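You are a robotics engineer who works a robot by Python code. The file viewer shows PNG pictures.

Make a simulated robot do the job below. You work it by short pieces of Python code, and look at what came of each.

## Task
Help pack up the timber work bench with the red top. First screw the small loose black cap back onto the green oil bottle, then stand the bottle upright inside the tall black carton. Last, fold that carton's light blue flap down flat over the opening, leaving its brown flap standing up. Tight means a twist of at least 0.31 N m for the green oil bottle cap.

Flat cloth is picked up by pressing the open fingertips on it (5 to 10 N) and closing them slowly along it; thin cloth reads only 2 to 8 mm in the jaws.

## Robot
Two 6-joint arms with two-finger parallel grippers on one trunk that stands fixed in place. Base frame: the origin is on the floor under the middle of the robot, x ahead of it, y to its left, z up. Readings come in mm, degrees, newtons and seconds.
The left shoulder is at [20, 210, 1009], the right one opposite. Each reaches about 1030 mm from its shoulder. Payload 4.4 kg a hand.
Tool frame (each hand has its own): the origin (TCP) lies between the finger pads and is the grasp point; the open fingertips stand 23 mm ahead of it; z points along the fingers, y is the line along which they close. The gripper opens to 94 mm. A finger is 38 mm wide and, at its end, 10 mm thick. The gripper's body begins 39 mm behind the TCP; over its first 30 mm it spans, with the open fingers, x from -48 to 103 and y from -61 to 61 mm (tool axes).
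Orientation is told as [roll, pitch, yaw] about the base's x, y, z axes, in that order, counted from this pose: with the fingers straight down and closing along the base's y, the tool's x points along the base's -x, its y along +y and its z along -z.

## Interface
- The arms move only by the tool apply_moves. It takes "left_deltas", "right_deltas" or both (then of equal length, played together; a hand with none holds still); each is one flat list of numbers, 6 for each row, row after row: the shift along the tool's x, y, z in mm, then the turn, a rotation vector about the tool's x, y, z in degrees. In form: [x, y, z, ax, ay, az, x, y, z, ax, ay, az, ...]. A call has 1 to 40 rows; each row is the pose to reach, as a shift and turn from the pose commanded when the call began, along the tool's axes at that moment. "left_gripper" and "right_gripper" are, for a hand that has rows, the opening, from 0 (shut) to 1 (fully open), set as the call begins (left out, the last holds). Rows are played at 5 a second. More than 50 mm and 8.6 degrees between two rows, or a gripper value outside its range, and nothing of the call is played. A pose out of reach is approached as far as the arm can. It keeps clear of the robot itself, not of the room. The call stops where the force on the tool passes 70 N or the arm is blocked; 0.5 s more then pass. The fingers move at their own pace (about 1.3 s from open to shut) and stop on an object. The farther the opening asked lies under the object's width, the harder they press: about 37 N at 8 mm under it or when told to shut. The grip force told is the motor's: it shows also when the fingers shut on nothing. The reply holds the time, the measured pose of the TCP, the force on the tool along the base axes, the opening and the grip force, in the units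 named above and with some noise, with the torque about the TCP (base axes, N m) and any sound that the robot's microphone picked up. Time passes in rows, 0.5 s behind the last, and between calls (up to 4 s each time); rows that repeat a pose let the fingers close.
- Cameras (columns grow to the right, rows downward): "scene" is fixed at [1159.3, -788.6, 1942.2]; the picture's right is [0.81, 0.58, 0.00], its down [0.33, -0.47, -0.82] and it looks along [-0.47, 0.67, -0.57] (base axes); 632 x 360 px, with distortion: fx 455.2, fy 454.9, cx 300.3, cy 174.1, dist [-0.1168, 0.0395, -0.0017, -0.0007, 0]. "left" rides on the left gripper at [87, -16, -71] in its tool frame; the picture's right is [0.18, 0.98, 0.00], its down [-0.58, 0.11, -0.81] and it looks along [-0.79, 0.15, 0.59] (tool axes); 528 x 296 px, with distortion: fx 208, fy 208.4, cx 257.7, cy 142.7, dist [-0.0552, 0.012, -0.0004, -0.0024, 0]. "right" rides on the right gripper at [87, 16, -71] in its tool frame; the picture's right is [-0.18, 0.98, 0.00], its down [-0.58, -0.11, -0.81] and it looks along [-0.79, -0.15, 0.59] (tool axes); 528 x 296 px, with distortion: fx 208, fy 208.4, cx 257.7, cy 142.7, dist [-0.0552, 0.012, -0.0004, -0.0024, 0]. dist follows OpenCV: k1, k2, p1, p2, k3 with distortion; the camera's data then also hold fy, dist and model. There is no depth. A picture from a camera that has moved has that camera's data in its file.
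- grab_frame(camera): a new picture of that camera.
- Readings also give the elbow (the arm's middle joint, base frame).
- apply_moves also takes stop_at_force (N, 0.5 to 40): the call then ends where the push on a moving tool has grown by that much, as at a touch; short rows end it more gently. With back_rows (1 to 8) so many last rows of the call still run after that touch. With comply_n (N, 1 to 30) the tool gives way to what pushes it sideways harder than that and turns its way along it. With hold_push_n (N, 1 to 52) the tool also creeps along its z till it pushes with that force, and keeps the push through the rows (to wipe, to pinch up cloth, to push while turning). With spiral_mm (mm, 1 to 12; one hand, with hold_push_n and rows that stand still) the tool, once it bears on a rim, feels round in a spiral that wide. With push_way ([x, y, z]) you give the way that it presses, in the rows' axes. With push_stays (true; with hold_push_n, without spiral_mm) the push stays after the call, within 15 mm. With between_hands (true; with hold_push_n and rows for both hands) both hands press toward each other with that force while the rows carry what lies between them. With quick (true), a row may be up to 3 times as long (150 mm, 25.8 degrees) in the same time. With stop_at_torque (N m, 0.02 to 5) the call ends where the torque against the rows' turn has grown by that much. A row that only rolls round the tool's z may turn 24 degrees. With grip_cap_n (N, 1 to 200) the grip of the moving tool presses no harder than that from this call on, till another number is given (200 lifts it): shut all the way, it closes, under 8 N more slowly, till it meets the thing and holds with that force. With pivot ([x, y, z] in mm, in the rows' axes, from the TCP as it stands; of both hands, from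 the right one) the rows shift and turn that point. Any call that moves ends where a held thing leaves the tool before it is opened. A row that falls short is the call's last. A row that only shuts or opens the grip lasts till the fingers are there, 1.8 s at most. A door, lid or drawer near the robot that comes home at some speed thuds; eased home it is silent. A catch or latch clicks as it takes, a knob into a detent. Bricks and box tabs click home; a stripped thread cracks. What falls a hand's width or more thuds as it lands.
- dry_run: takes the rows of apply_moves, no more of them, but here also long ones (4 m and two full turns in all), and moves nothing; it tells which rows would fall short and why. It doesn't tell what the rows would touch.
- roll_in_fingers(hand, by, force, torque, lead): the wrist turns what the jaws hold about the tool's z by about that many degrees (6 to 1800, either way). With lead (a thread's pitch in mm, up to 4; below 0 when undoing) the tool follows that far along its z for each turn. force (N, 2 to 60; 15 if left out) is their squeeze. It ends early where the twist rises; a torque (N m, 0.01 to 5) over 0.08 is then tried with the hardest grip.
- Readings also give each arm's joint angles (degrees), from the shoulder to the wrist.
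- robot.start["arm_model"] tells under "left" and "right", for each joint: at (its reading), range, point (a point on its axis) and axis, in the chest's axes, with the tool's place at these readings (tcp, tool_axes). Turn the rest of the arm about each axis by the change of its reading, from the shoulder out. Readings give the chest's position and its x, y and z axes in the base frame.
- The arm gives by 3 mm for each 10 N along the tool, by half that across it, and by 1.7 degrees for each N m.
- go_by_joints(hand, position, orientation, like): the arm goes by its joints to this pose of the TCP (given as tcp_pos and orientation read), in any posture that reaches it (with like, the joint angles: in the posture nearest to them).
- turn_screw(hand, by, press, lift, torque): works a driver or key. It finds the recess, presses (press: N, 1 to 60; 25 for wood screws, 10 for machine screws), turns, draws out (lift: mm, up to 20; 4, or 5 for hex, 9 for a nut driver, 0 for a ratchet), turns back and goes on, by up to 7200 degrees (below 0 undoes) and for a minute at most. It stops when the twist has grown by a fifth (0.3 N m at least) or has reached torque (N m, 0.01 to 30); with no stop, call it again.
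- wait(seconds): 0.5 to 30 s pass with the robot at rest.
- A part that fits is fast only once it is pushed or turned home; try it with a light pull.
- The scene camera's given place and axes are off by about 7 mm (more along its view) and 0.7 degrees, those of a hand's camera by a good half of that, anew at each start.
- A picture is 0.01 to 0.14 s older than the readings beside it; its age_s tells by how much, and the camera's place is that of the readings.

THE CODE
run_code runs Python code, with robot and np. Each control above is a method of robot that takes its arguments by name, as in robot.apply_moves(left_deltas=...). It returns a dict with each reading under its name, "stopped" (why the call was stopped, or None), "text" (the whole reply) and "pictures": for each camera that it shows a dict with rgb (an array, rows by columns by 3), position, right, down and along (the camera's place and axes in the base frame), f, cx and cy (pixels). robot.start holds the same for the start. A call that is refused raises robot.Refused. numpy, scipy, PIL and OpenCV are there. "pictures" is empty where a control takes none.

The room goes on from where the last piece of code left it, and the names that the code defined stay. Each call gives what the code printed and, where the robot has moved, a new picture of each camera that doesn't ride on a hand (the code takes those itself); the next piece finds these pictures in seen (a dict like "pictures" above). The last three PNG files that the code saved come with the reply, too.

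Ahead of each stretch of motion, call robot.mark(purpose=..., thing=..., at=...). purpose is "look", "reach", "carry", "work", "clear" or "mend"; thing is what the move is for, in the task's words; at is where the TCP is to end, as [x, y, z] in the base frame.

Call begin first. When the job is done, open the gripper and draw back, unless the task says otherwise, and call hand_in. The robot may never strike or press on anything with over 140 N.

Request:
begin()

```text
The code runs in /workdir/runs/start0.
clock: 0.0
left_tcp_pos: [483.6, 216.2, 1392.6]
left_orientation: [-0.2, 0.0, -0.1]
left_wrist_force: [-0.5, 0.0, -0.2]
left_torque: [0.03, 0.03, 0.0]
left_gripper_width: 94.0
left_gripper_force: 0.0
left_joint angles: [-29.6, 10.8, 0.0, 76.8, -17.7, 101.9, 27.3]
left_elbow: [129.6, 307.1, 1455.6]
right_tcp_pos: [493.0, -195.9, 1393.4]
right_orientation: [0.0, 0.1, 0.0]
right_wrist_force: [0.8, -0.6, 0.0]
right_torque: [0.01, -0.02, 0.0]
right_gripper_width: 93.7
right_gripper_force: 0.1
right_joint angles: [-31.0, 12.8, 0.0, 75.2, -17.5, 102.1, 28.8]
right_elbow: [143.6, -295.5, 1456.5]
chest position: [0.7, 0.5, 1008.7]
chest axes: [[1.0, 0.0, 0.0], [0.0, 1.0, 0.0], [0.0, 0.0, 1.0]]
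at 0 s; pictures: scene
```

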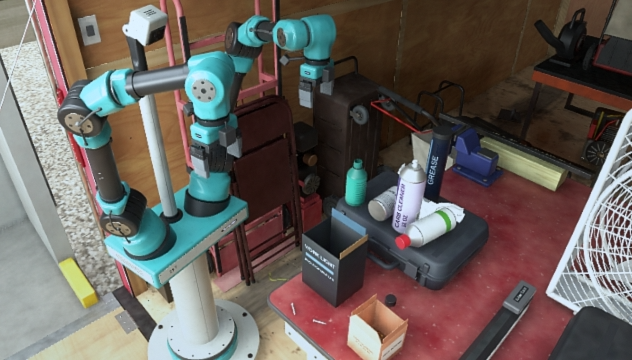

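```python
from PIL import Image
import cv2, json
print({k:v for k,v in robot.start.items() if k not in('pictures','text')})
P={}
for c in ['scene','left','right']:
    r=robot.grab_frame(camera=c)
    p=r['pictures'][c]; P[c]=p
    print(c,{k:v for k,v in p.items() if k!='rgb'})
    im=Image.fromarray(p['rgb']); s=3
    im.resize((im.width*s,im.height*s),Image.LANCZOS).save(c+'0.png')
```

```text
{'stopped': None, 'clock': 0.0, 'left_tcp_pos': [483.6, 216.2, 1392.6], 'left_orientation': [-0.2, 0.0, -0.1], 'left_wrist_force': [-0.5, 0.0, -0.2], 'left_torque': [0.03, 0.03, 0.0], 'left_gripper_width': 94.0, 'left_gripper_force': 0.0, 'left_joint angles': [-29.6, 10.8, 0.0, 76.8, -17.7, 101.9, 27.3], 'left_elbow': [129.6, 307.1, 1455.6], 'right_tcp_pos': [493.0, -195.9, 1393.4], 'right_orientation': [0.0, 0.1, 0.0], 'right_wrist_force': [0.8, -0.6, 0.0], 'right_torque': [0.01, -0.02, 0.0], 'right_gripper_width': 93.7, 'right_gripper_force': 0.1, 'right_joint angles': [-31.0, 12.8, 0.0, 75.2, -17.5, 102.1, 28.8], 'right_elbow': [143.6, -295.5, 1456.5], 'chest position': [0.7, 0.5, 1008.7], 'chest axes': [[1.0, 0.0, 0.0], [0.0, 1.0, 0.0], [0.0, 0.0, 1.0]], 'arm_model': {'left': {'at': [-29.55, 10.81, 0.0, 76.84, -17.71, 101.93, 27.33], 'range': [[-129.0, 129.0], [-84.0, 118.0], [0.0, 0.0], [2.0, 147.0], [-164.0, 164.0], [-115.0, 115.0], [-172.0, 172.0]], 'point': [[20.0, 148.4, -167.7], [20.0, 209.6, 0.0], [42.9, 244.7, 133.9], [131.3, 305.2, 445.9], [232.9, 266.8, 508.7], [484.2, 216.5, 560.9], [484.2, 216.4, 490.9]], 'axis': [[0.0, 0.3429, 0.9394], [0.4932, 0.8172, -0.2983], [0.0, 0.0, 0.0], [0.4932, 0.8172, -0.2983], [-0.8692, 0.4488, -0.2076], [0.459, 0.8884, -0.0007], [-0.0004, 0.001, 1.0]], 'slides': [False, False, False, False, False, False, False], 'tcp': [484.3, 216.3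, 383.9], 'tool_axes': [[-1.0, -0.0002, -0.0004], [-0.0002, 1.0, -0.001], [0.0004, -0.001, -1.0]]}, 'right': {'at': [-30.99, 12.77, 0.0, 75.19, -17.5, 102.12, 28.81], 'range': [[-129.0, 129.0], [-84.0, 118.0], [0.0, 0.0], [2.0, 147.0], [-164.0, 164.0], [-115.0, 115.0], [-172.0, 172.0]], 'point': [[20.0, -148.4, -167.7], [20.0, -209.6, 0.0], [46.6, -241.5, 134.0], [142.9, -293.6, 445.2], [243.1, -252.5, 508.3], [493.0, -195.7, 561.2], [493.0, -195.7, 491.2]], 'axis': [[0.0, 0.3429, -0.9394], [-0.515, 0.8052, 0.2939], [0.0, 0.0, 0.0], [-0.515, 0.8052, 0.2939], [0.8567, 0.4712, 0.21], [-0.4819, 0.8762, -0.0001], [0.0001, 0.0, -1.0]], 'slides': [False, False, False, False, False, False, False], 'tcp': [493.0, -195.7, 384.2], 'tool_axes': [[-1.0, -0.0001, -0.0001], [-0.0001, 1.0, 0.0], [0.0001, 0.0, -1.0]]}}}
scene {'position': array([1159.3, -788.6, 1942.2]), 'right': array([0.8148, 0.5798, 0.    ]), 'down': array([ 0.3326, -0.4674, -0.8191]), 'along': array([-0.4749,  0.6674, -0.5736]), 'f': 455.2, 'cx': 300.3, 'cy': 174.1, 'fy': 454.9, 'dist': array([-0.1168,  0.0395, -0.0017, -0.0007,  0.    ]), 'model': 'radial', 'age_s': 0.108}
left {'position': array([ 396.4,  200.5, 1463.1]), 'right': array([-1.835e-01,  9.831e-01, -5.000e-04]), 'down': array([0.5798, 0.1085, 0.8075]), 'along': array([ 0.7938,  0.1479, -0.5898]), 'f': 208.0, 'cx': 257.7, 'cy': 142.7, 'fy': 208.4, 'dist': array([-0.0552,  0.012 , -0.0004, -0.0024,  0.    ]), 'model': 'radial', 'age_s': 0.037}
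right {'position': array([ 404.7, -179. , 1464.5]), 'right': array([1.828e-01, 9.831e-01, 3.000e-04]), 'down': array([ 0.5814, -0.1083,  0.8064]), 'along': array([ 0.7928, -0.1473, -0.5914]), 'f': 208.0, 'cx': 257.7, 'cy': 142.7, 'fy': 208.4, 'dist': array([-0.0552,  0.012 , -0.0004, -0.0024,  0.    ]), 'model': 'radial', 'age_s': 0.044}
at 0 s; pictures: scene0.png, left0.png, right0.png
```

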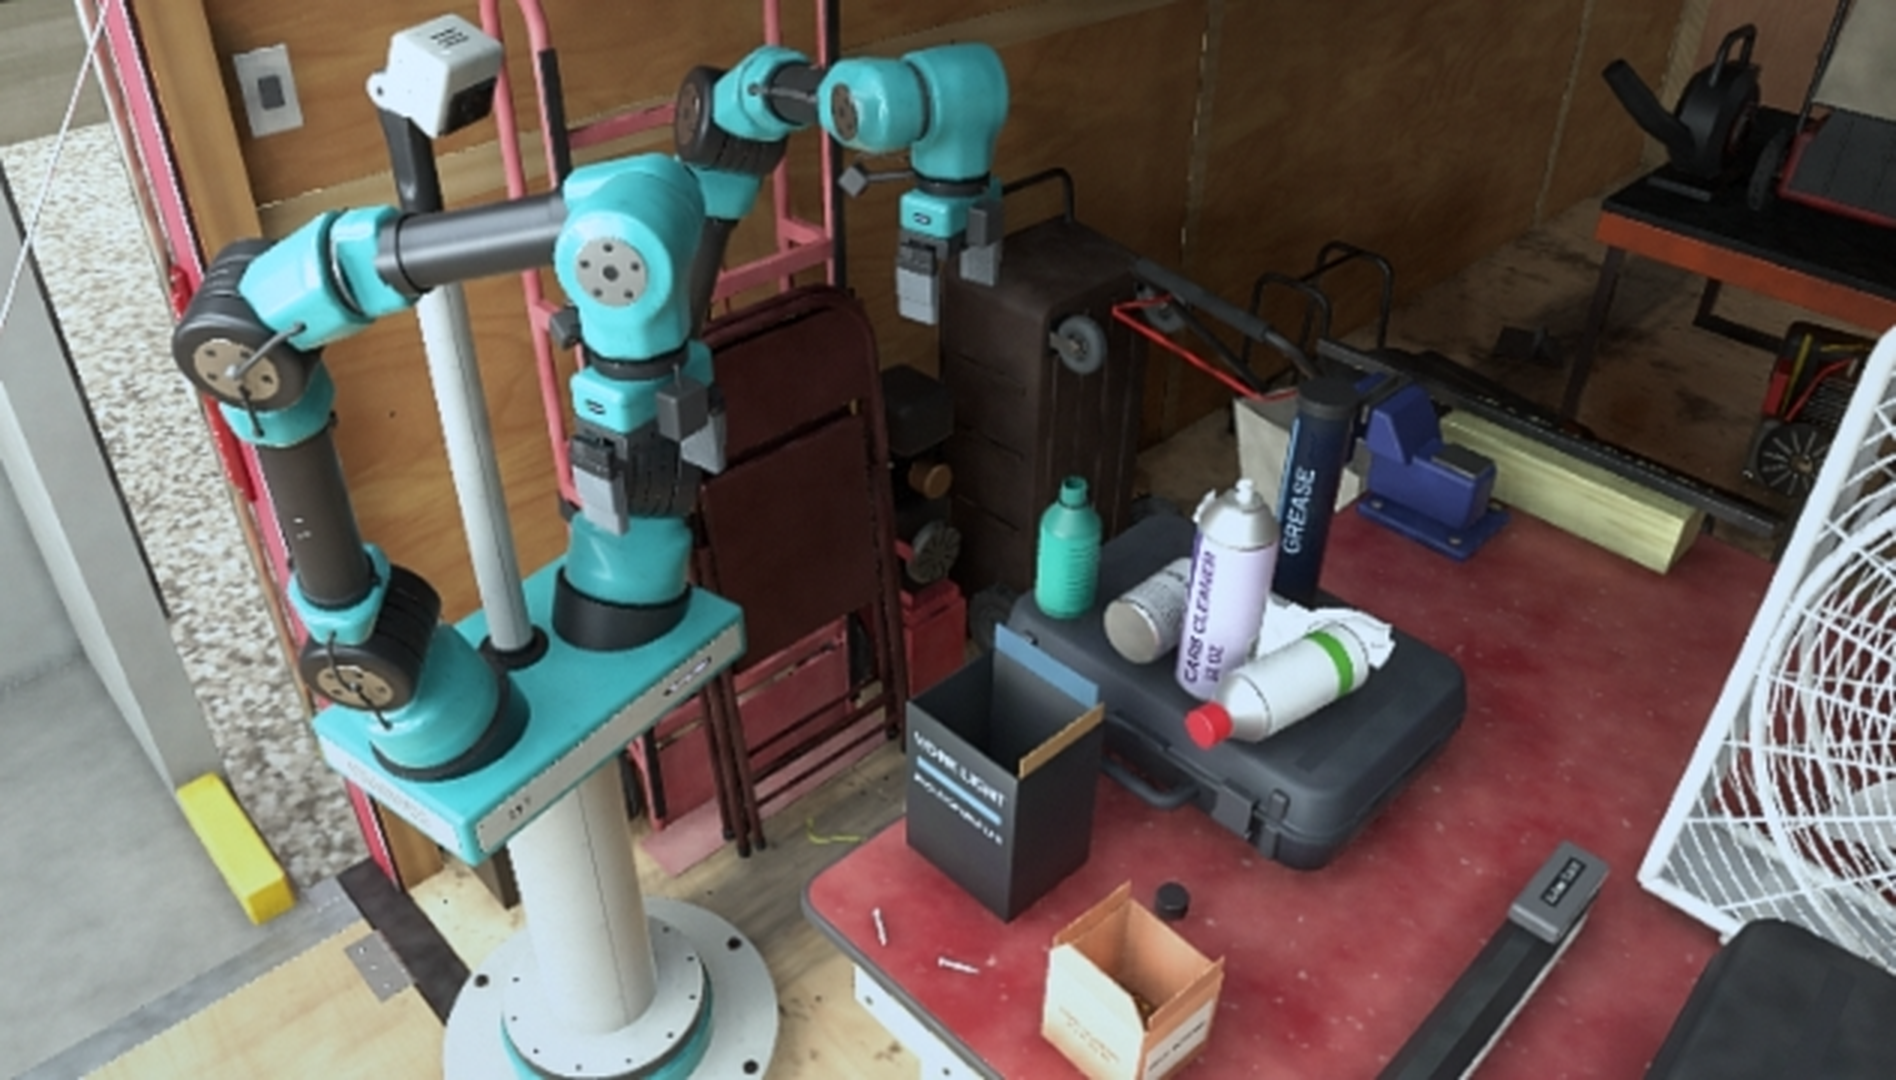

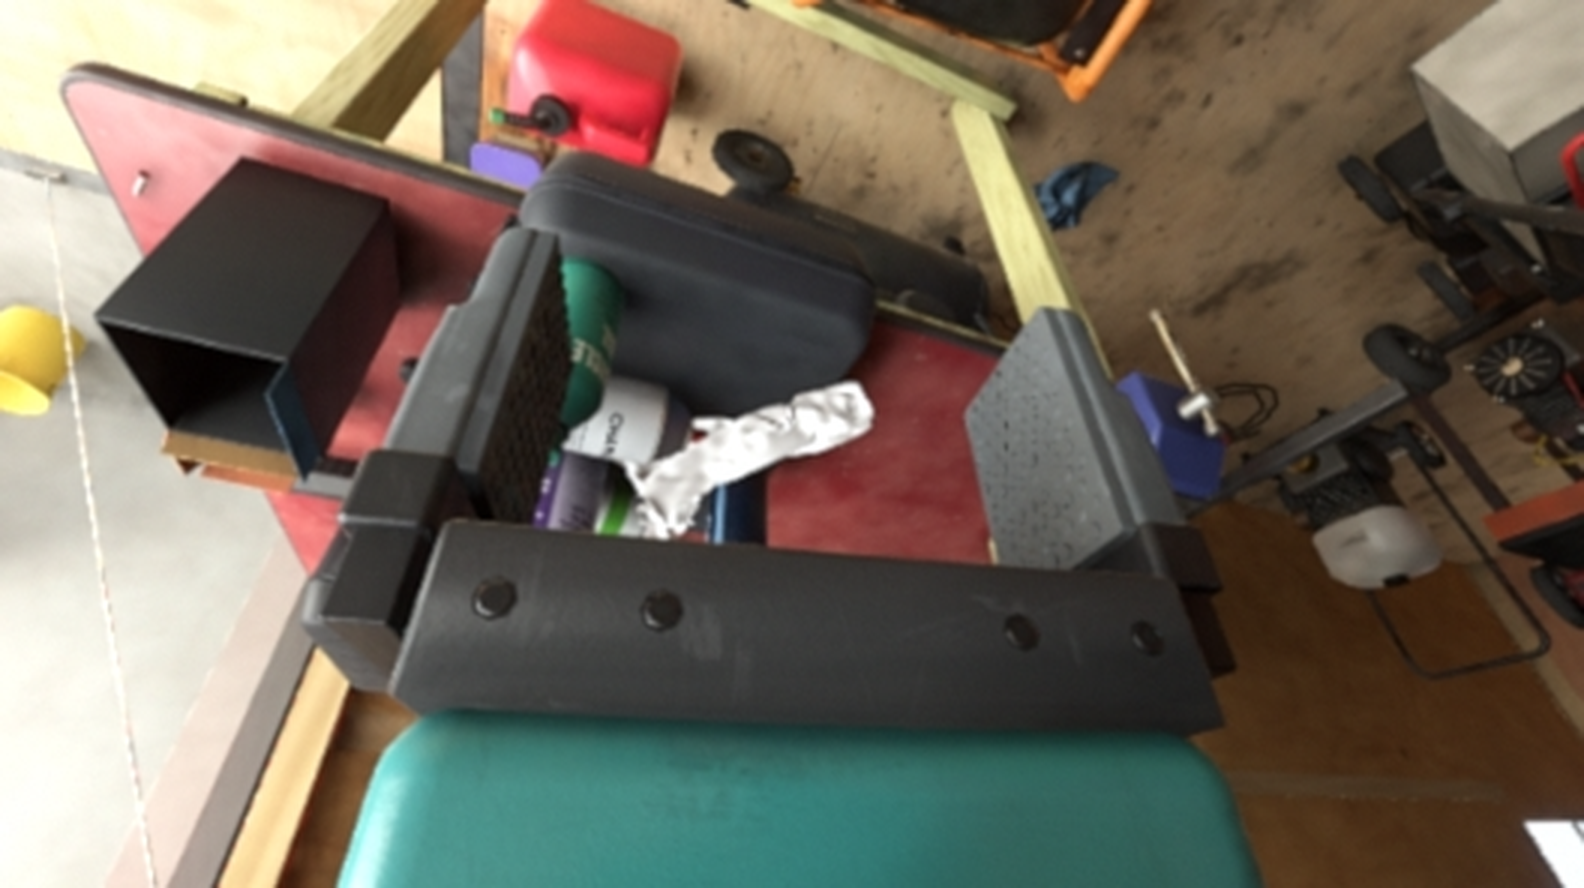

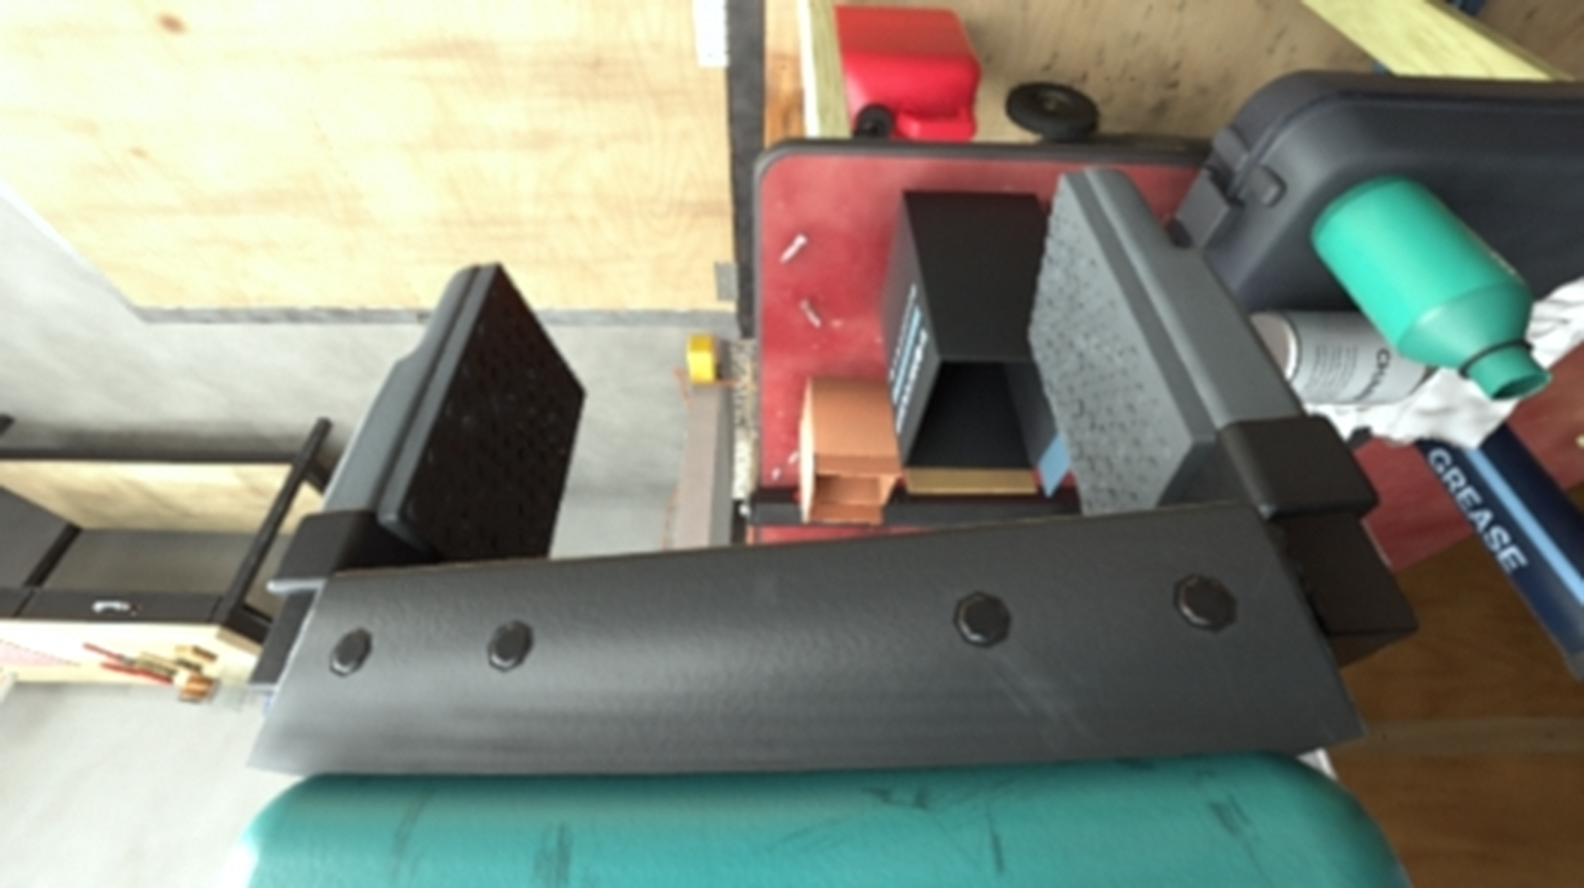

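```python
from scipy.spatial.transform import Rotation as Rot
from PIL import ImageDraw
def Kof(p): return np.array([[p['f'],0,p['cx']],[0,p['fy'],p['cy']],[0,0,1.]])
def Rof(p):
    R=np.array([p['right'],p['down'],p['along']],float).T
    u,s,vt=np.linalg.svd(R); return u@vt
def ray(p,uv):
    n=cv2.undistortPointsIter(np.array([[uv]],float),Kof(p),np.array(p['dist'],float),None,None,(3,100,1e-9))[0,0]
    d=Rof(p)@np.array([n[0],n[1],1]); return np.array(p['position'],float),d/np.linalg.norm(d)
def proj(p,X):
    X=np.atleast_2d(np.array(X,float)); c=(X-p['position'])@Rof(p)
    return cv2.projectPoints(c,np.zeros(3),np.zeros(3),Kof(p),np.array(p['dist'],float))[0][:,0]
def tri(obs):
    A=np.zeros((3,3));b=np.zeros(3)
    for p,uv in obs:
        o,d=ray(p,uv);M=np.eye(3)-np.outer(d,d);A+=M;b+=M@o
    X=np.linalg.solve(A,b)
    return X.round(1),[round(float(np.linalg.norm(np.cross(X-ray(p,uv)[0],ray(p,uv)[1]))),1) for p,uv in obs]
def onz(p,uv,z):
    o,d=ray(p,uv); return (o+d*(z-o[2])/d[2]).round(1)
def crop(p,box,name,s=8,gam=1.0,pts=None,step=10):
    x0,y0,x1,y1=box
    a=p['rgb'].astype(float)/255
    a=(a**gam*255).astype(np.uint8)
    im=Image.fromarray(a).crop(box).resize(((x1-x0)*s,(y1-y0)*s),Image.BICUBIC)
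    d=ImageDraw.Draw(im)
    for x in range((x0//step+1)*step,x1,step):
        X=(x-x0+.5)*s; d.line([X,0,X,8],fill=(255,255,0)); d.text((X+2,8),str(x),fill=(255,255,0))
        for y in range((y0//step+1)*step,y1,step):
            Y=(y-y0+.5)*s; d.ellipse([X-1,Y-1,X+1,Y+1],fill=(255,255,0))
    for y in range((y0//step+1)*step,y1,step):
        Y=(y-y0+.5)*s; d.line([0,Y,8,Y],fill=(255,255,0)); d.text((10,Y-5),str(y),fill=(255,255,0))
    if pts is not None:
        for u,v in pts:
            X=(u-x0+.5)*s;Y=(v-y0+.5)*s; d.ellipse([X-2,Y-2,X+2,Y+2],fill=(255,0,255))
    im.save(name)
crop(P['scene'],(290,145,430,320),'a.png',7,0.7)
crop(P['right'],(250,40,528,190),'b.png',6,0.7)
crop(P['left'],(15,35,230,185),'c.png',7,0.7)
```

```text
at 0 s; pictures: a.png, b.png, c.png
```

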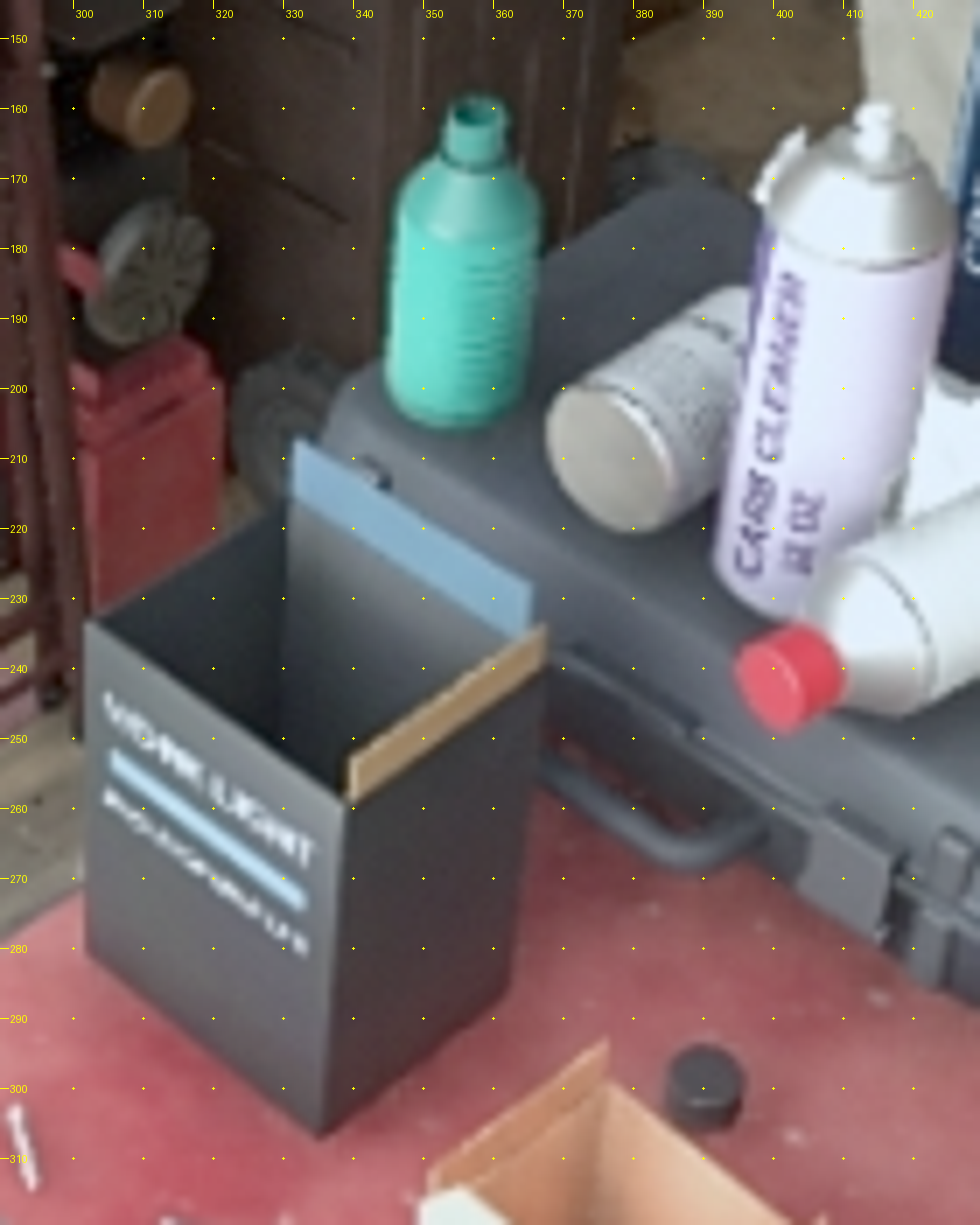

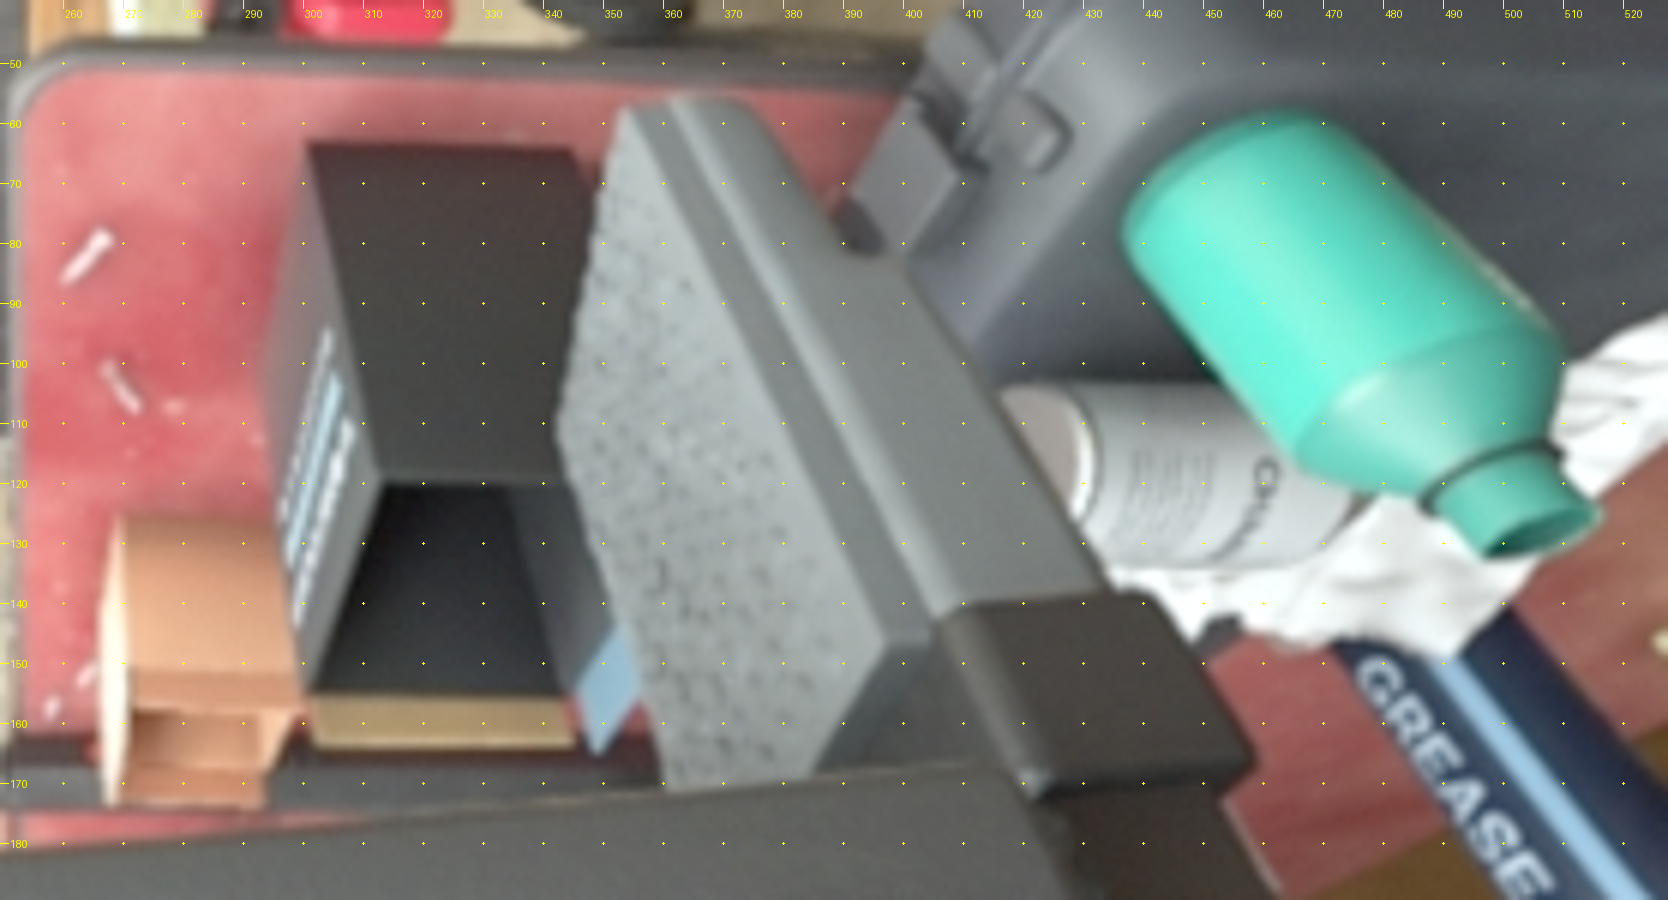

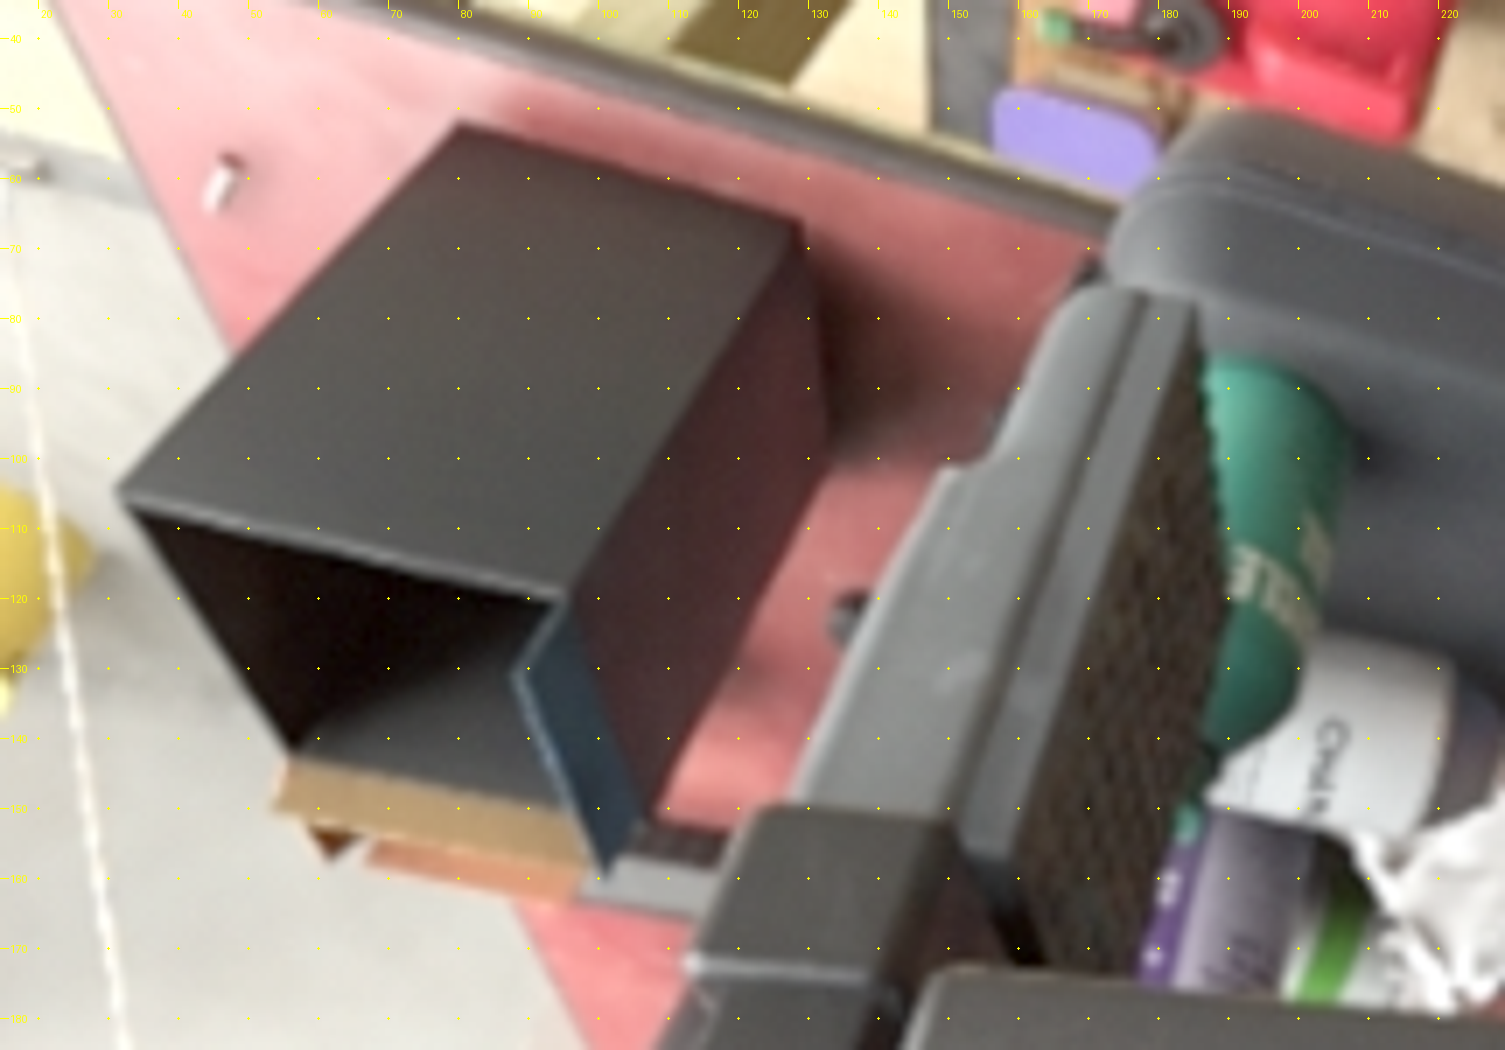

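```python
S,L,R_=P['scene'],P['left'],P['right']
pts={
'top A(-x,-y)':[(S,(301.7,233.5)),(L,(31.2,104.7)),(R_,(312.5,118.8))],
'top B(+x,-y)':[(S,(339,259.2)),(L,(55.7,142.7)),(R_,(300,155.5))],
'top D(-x,+y)':[(S,(331,215.5)),(L,(96,119.5))],
'bot A':[(S,(301.7,281)),(L,(80,52)),(R_,(300.3,63.2))],
'bot D':[(L,(129,66.3)),(R_,(344.5,64.3))],
'bot C':[(S,(362.5,285.5)),(L,(133,99))],
'bot B':[(S,(335.3,307.3)),(R_,(293,103))],
'flap top -x':[(S,(331.6,207)),(L,(88,130.5))],
'flap top +x':[(S,(365.6,228)),(L,(101,160)),(R_,(349,165.3))],
'brown -y':[(S,(339.5,253.3)),(L,(53.3,150)),(R_,(302,163.8))],
'brown +y':[(S,(367.5,233.5)),(R_,(345,164))],
'neck':[(S,(357.7,160.8)),(R_,(506,128))],
'cap':[(S,(390.2,299.5)),(L,(137.5,123))],
'screw':[(S,(291.8,303.3)),(L,(47.3,58.5)),(R_,(266.5,79.2))],
}
for k,v in pts.items():
    print(k,tri(v))
    if len(v)==3: print('    LR',tri(v[1:]))
```

```text
top A(-x,-y) (array([ 696.6, -133.3, 1209.7]), [1.3, 2.9, 2.8])
    LR (array([ 693.8, -132.2, 1212.2]), [2.4, 2.4])
top B(+x,-y) (array([ 813.8, -157.4, 1210.7]), [1.5, 1.9, 1.8])
    LR (array([ 811. , -157.1, 1212. ]), [1.4, 1.4])
top D(-x,+y) (array([ 719.9,  -39.5, 1210.7]), [0.0, 0.0])
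bot A (array([ 695.8, -134.1, 1042.8]), [2.1, 5.6, 6.5])
    LR (array([ 691.4, -132.9, 1048.1]), [5.6, 5.6])
bot D (array([ 707.9,  -34.4, 1052.6]), [5.5, 5.5])
bot C (array([ 832.4,  -59.7, 1042.1]), [3.9, 3.9])
bot B (array([ 812.8, -154.6, 1038.6]), [1.1, 1.1])
flap top -x (array([ 719.7,  -40.2, 1237.9]), [0.9, 0.9])
flap top +x (array([ 823.9,  -57.3, 1238.3]), [2.1, 2.7, 3.3])
    LR (array([ 817.6,  -56.2, 1241.9]), [1.2, 1.2])
brown -y (array([ 815.3, -155.5, 1229.3]), [0.8, 0.2, 0.7])
    LR (array([ 815.1, -155. , 1229.7]), [0.2, 0.2])
brown +y (array([ 834. ,  -60.7, 1228.7]), [2.2, 2.2])
neck (array([ 689.7,  141.7, 1271.4]), [5.7, 5.7])
cap (array([ 916.9,  -67.8, 1053.9]), [1.5, 1.5])
screw (array([ 721.5, -213.6, 1048.2]), [2.6, 4.6, 6.3])
    LR (array([ 721. , -214.9, 1047.6]), [5.4, 5.4])
at 0 s; pictures: none, as the robot has not moved
```

```python
def avg(c,n=6):
    ps=[robot.grab_frame(camera=c)['pictures'][c] for i in range(n)]
    p=dict(ps[-1]); p['rgb']=np.mean([q['rgb'] for q in ps],0).round().astype(np.uint8)
    for k in('position','right','down','along'): p[k]=np.mean([q[k] for q in ps],0)
    return p
S=avg('scene');L=avg('left');R_=avg('right')
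def axpts(x,y,z0):
    return [[x,y,z0+h] for h in(-23,0,39,69,107,177)]+[[x+a,y+b,z0-23] for a in(-19,19) for b in(-57,-47,47,57)]
crop(S,(215,5,350,120),'a.png',10,0.7,proj(S,axpts(483.6,216.2,1392.6)))
crop(S,(50,40,260,190),'b.png',8,0.7,proj(S,axpts(493,-195.9,1393.4)+[[143.6,-295.5,1456.5],[243.8,-252,1517]]))
crop(S,(325,115,500,360),'c.png',6,0.7)
```

```text
at 0 s; pictures: a.png, b.png, c.png
```

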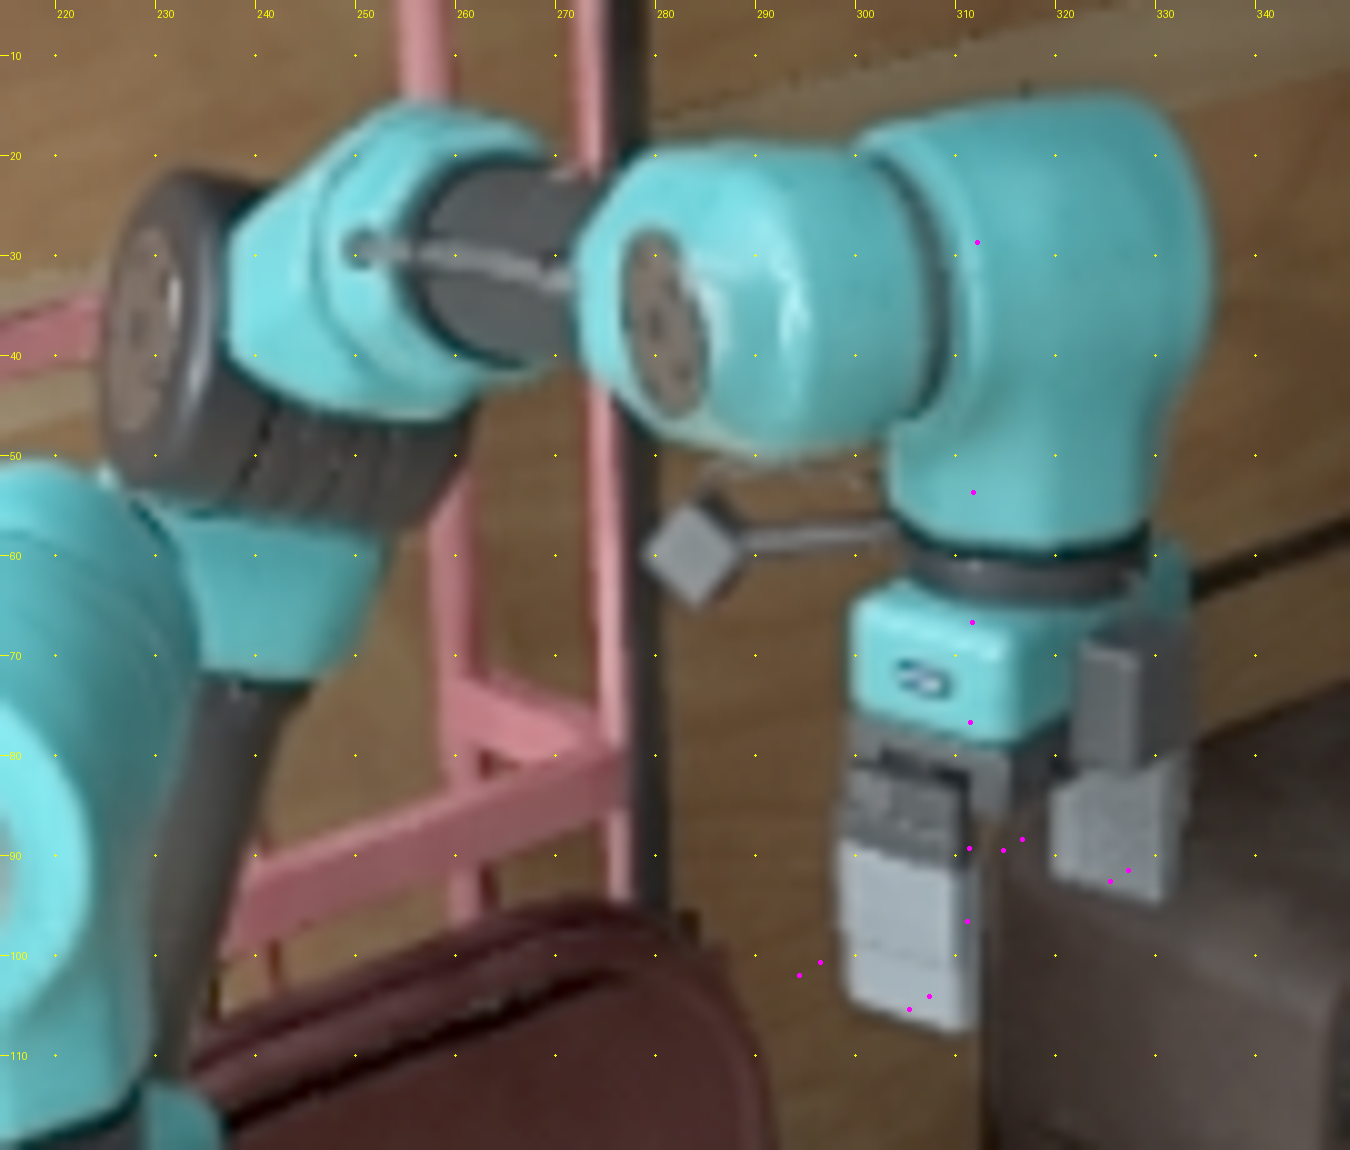

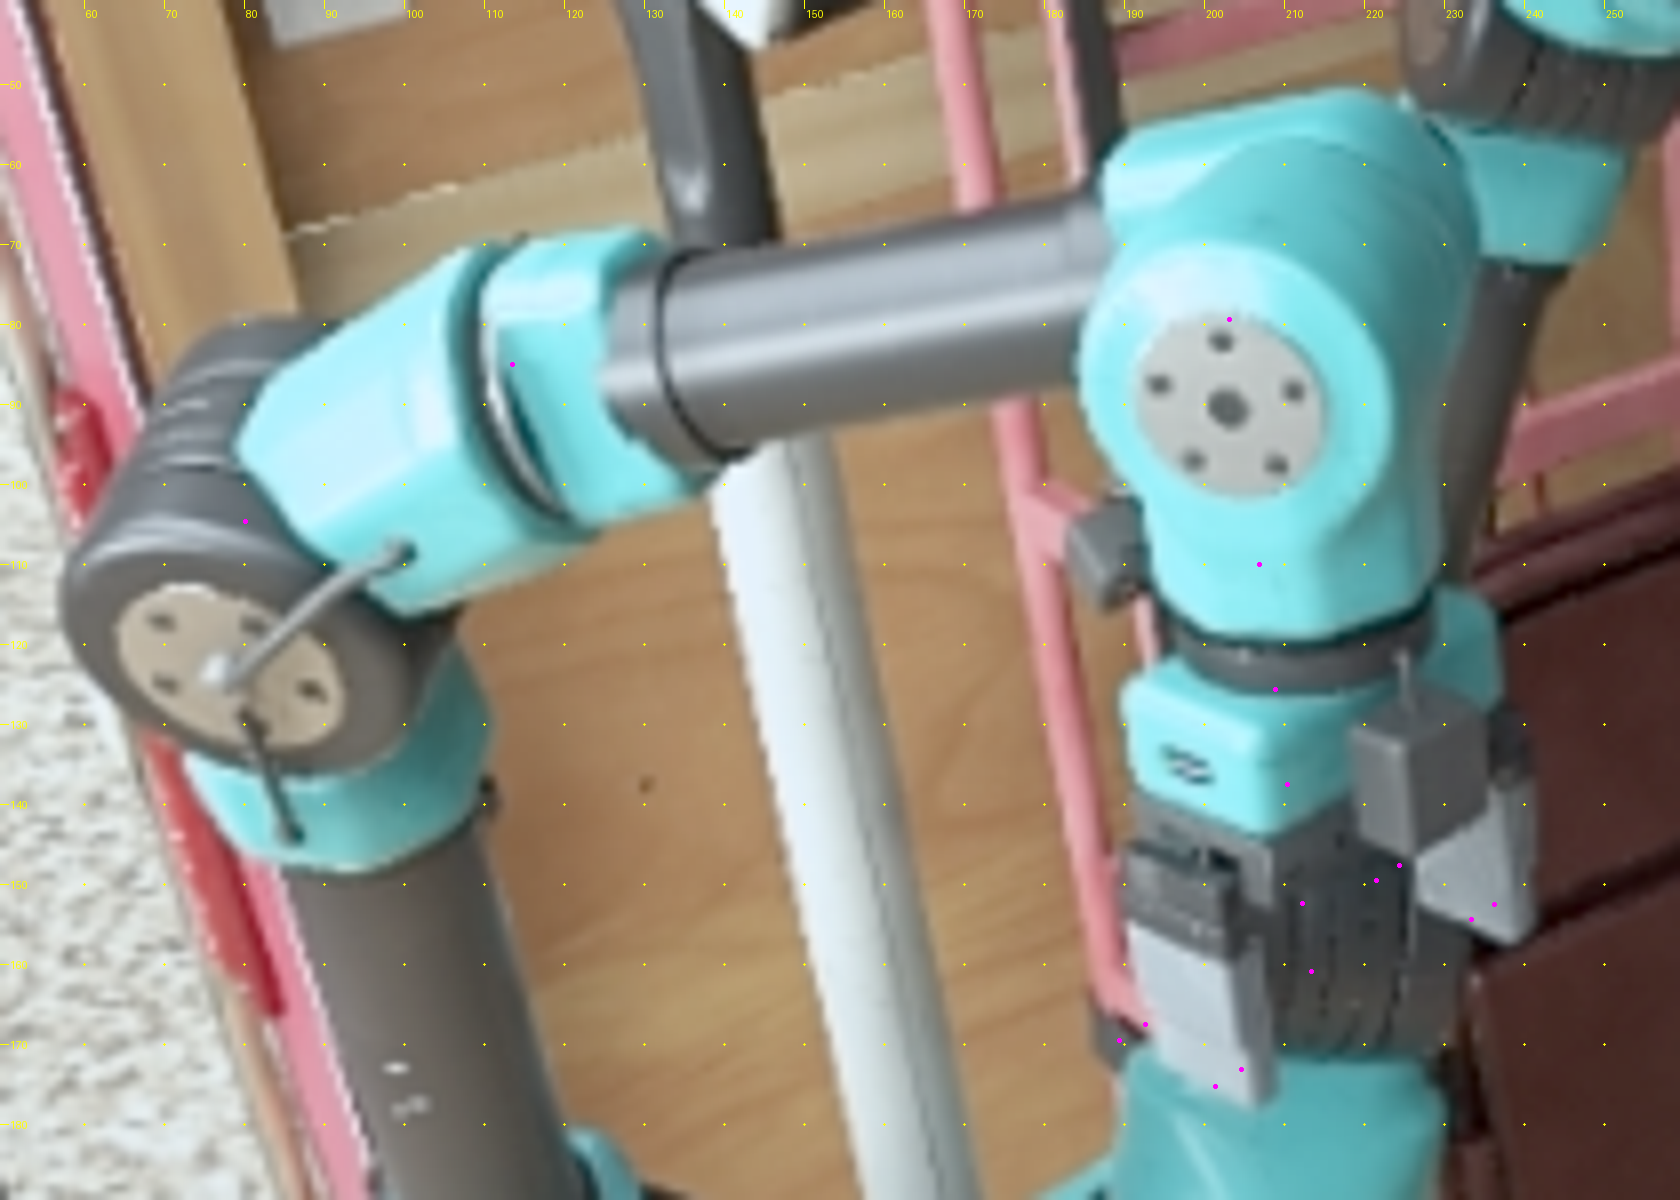

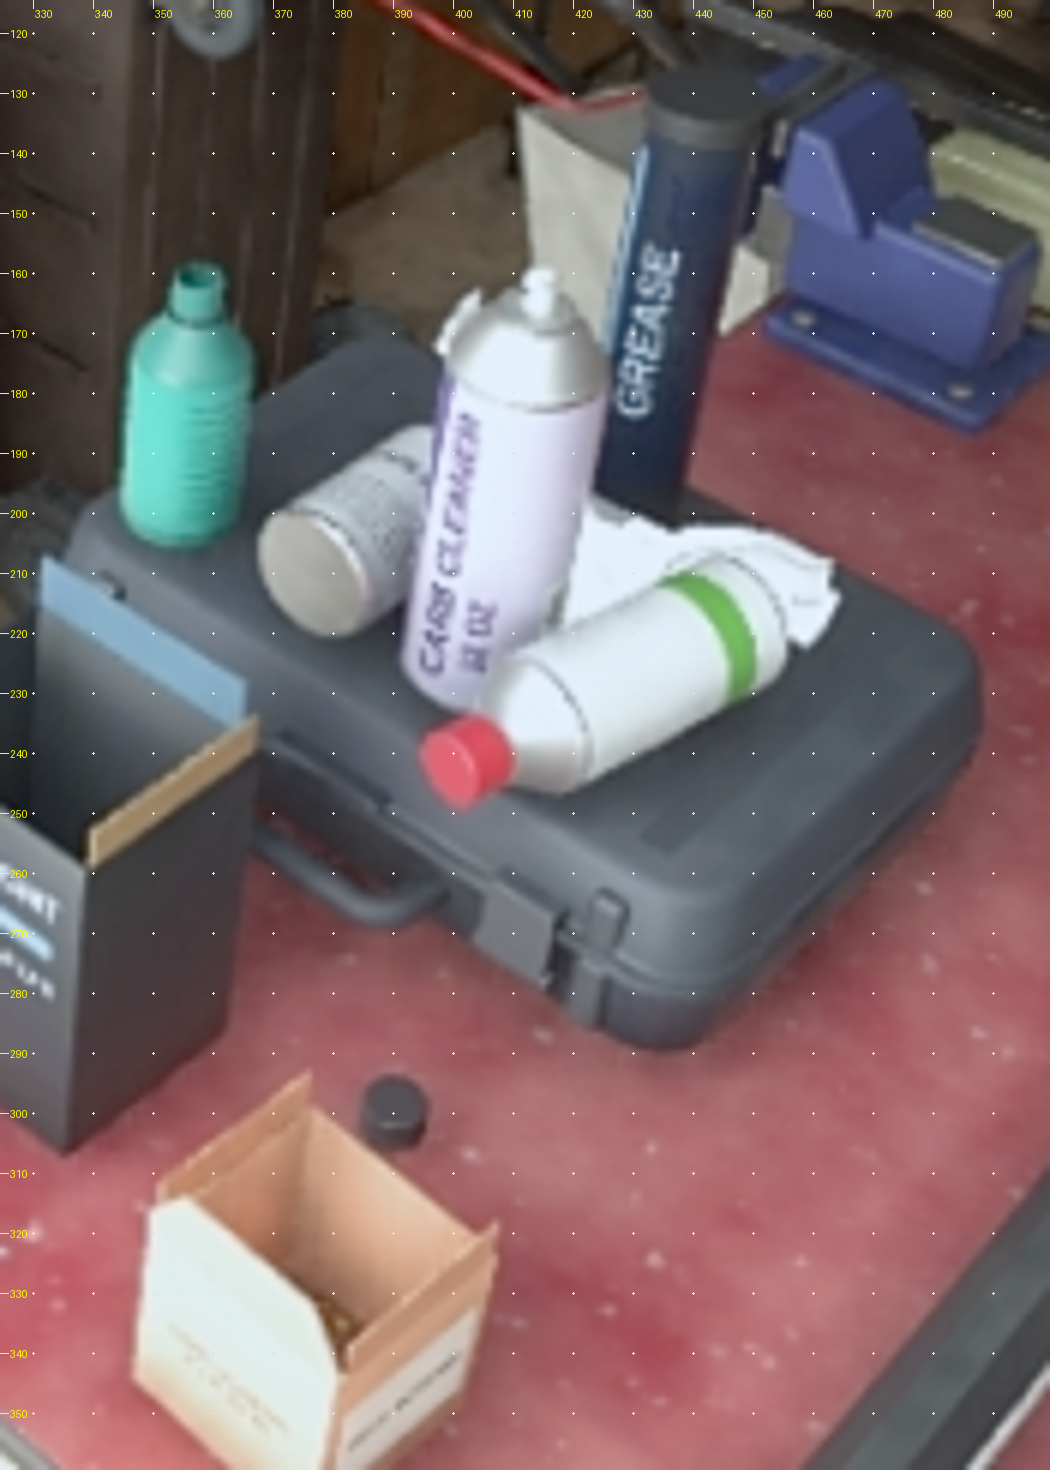

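```python
R0=np.diag([-1.,1,-1])
def ori2R(o): return Rot.from_euler('xyz',o,degrees=True).as_matrix()@R0
def R2ori(R): return Rot.from_matrix(R@R0.T).as_euler('xyz',degrees=True)
st=robot.start
for h,p,n in(('left',L,'a.png'),('right',R_,'b.png')):
    T=np.array(st['arm_model'][h]['tcp'])+[0,0,1009];T=np.array(st[h+'_tcp_pos']);Rt=ori2R(st[h+'_orientation'])
    print(h,Rt.T@(p['position']-T),Rt.T@Rof(p))
    pp=[T+Rt@np.array([a,b,c]) for a in(-19,19) for b in(-57,-47,47,57) for c in(23,-23)]
    crop(p,(80,40,480,260),n,4,0.6,proj(p,pp),20)
crop(S,(255,200,460,360),'c.png',8,0.7)
```

```text
left [ 87.17246553 -16.09816307 -70.44423609] [[ 0.18517617 -0.57958719 -0.79359214]
 [ 0.98270078  0.10675462  0.15133612]
 [-0.00299285 -0.80788746  0.5893292 ]]
right [ 88.42395836  16.9        -70.94577921] [[-1.82818574e-01 -5.79983857e-01 -7.93848912e-01]
 [ 9.83146497e-01 -1.08325035e-01 -1.47270680e-01]
 [-5.79094388e-04 -8.07393592e-01  5.90012925e-01]]
at 0 s; pictures: a.png, b.png, c.png
```

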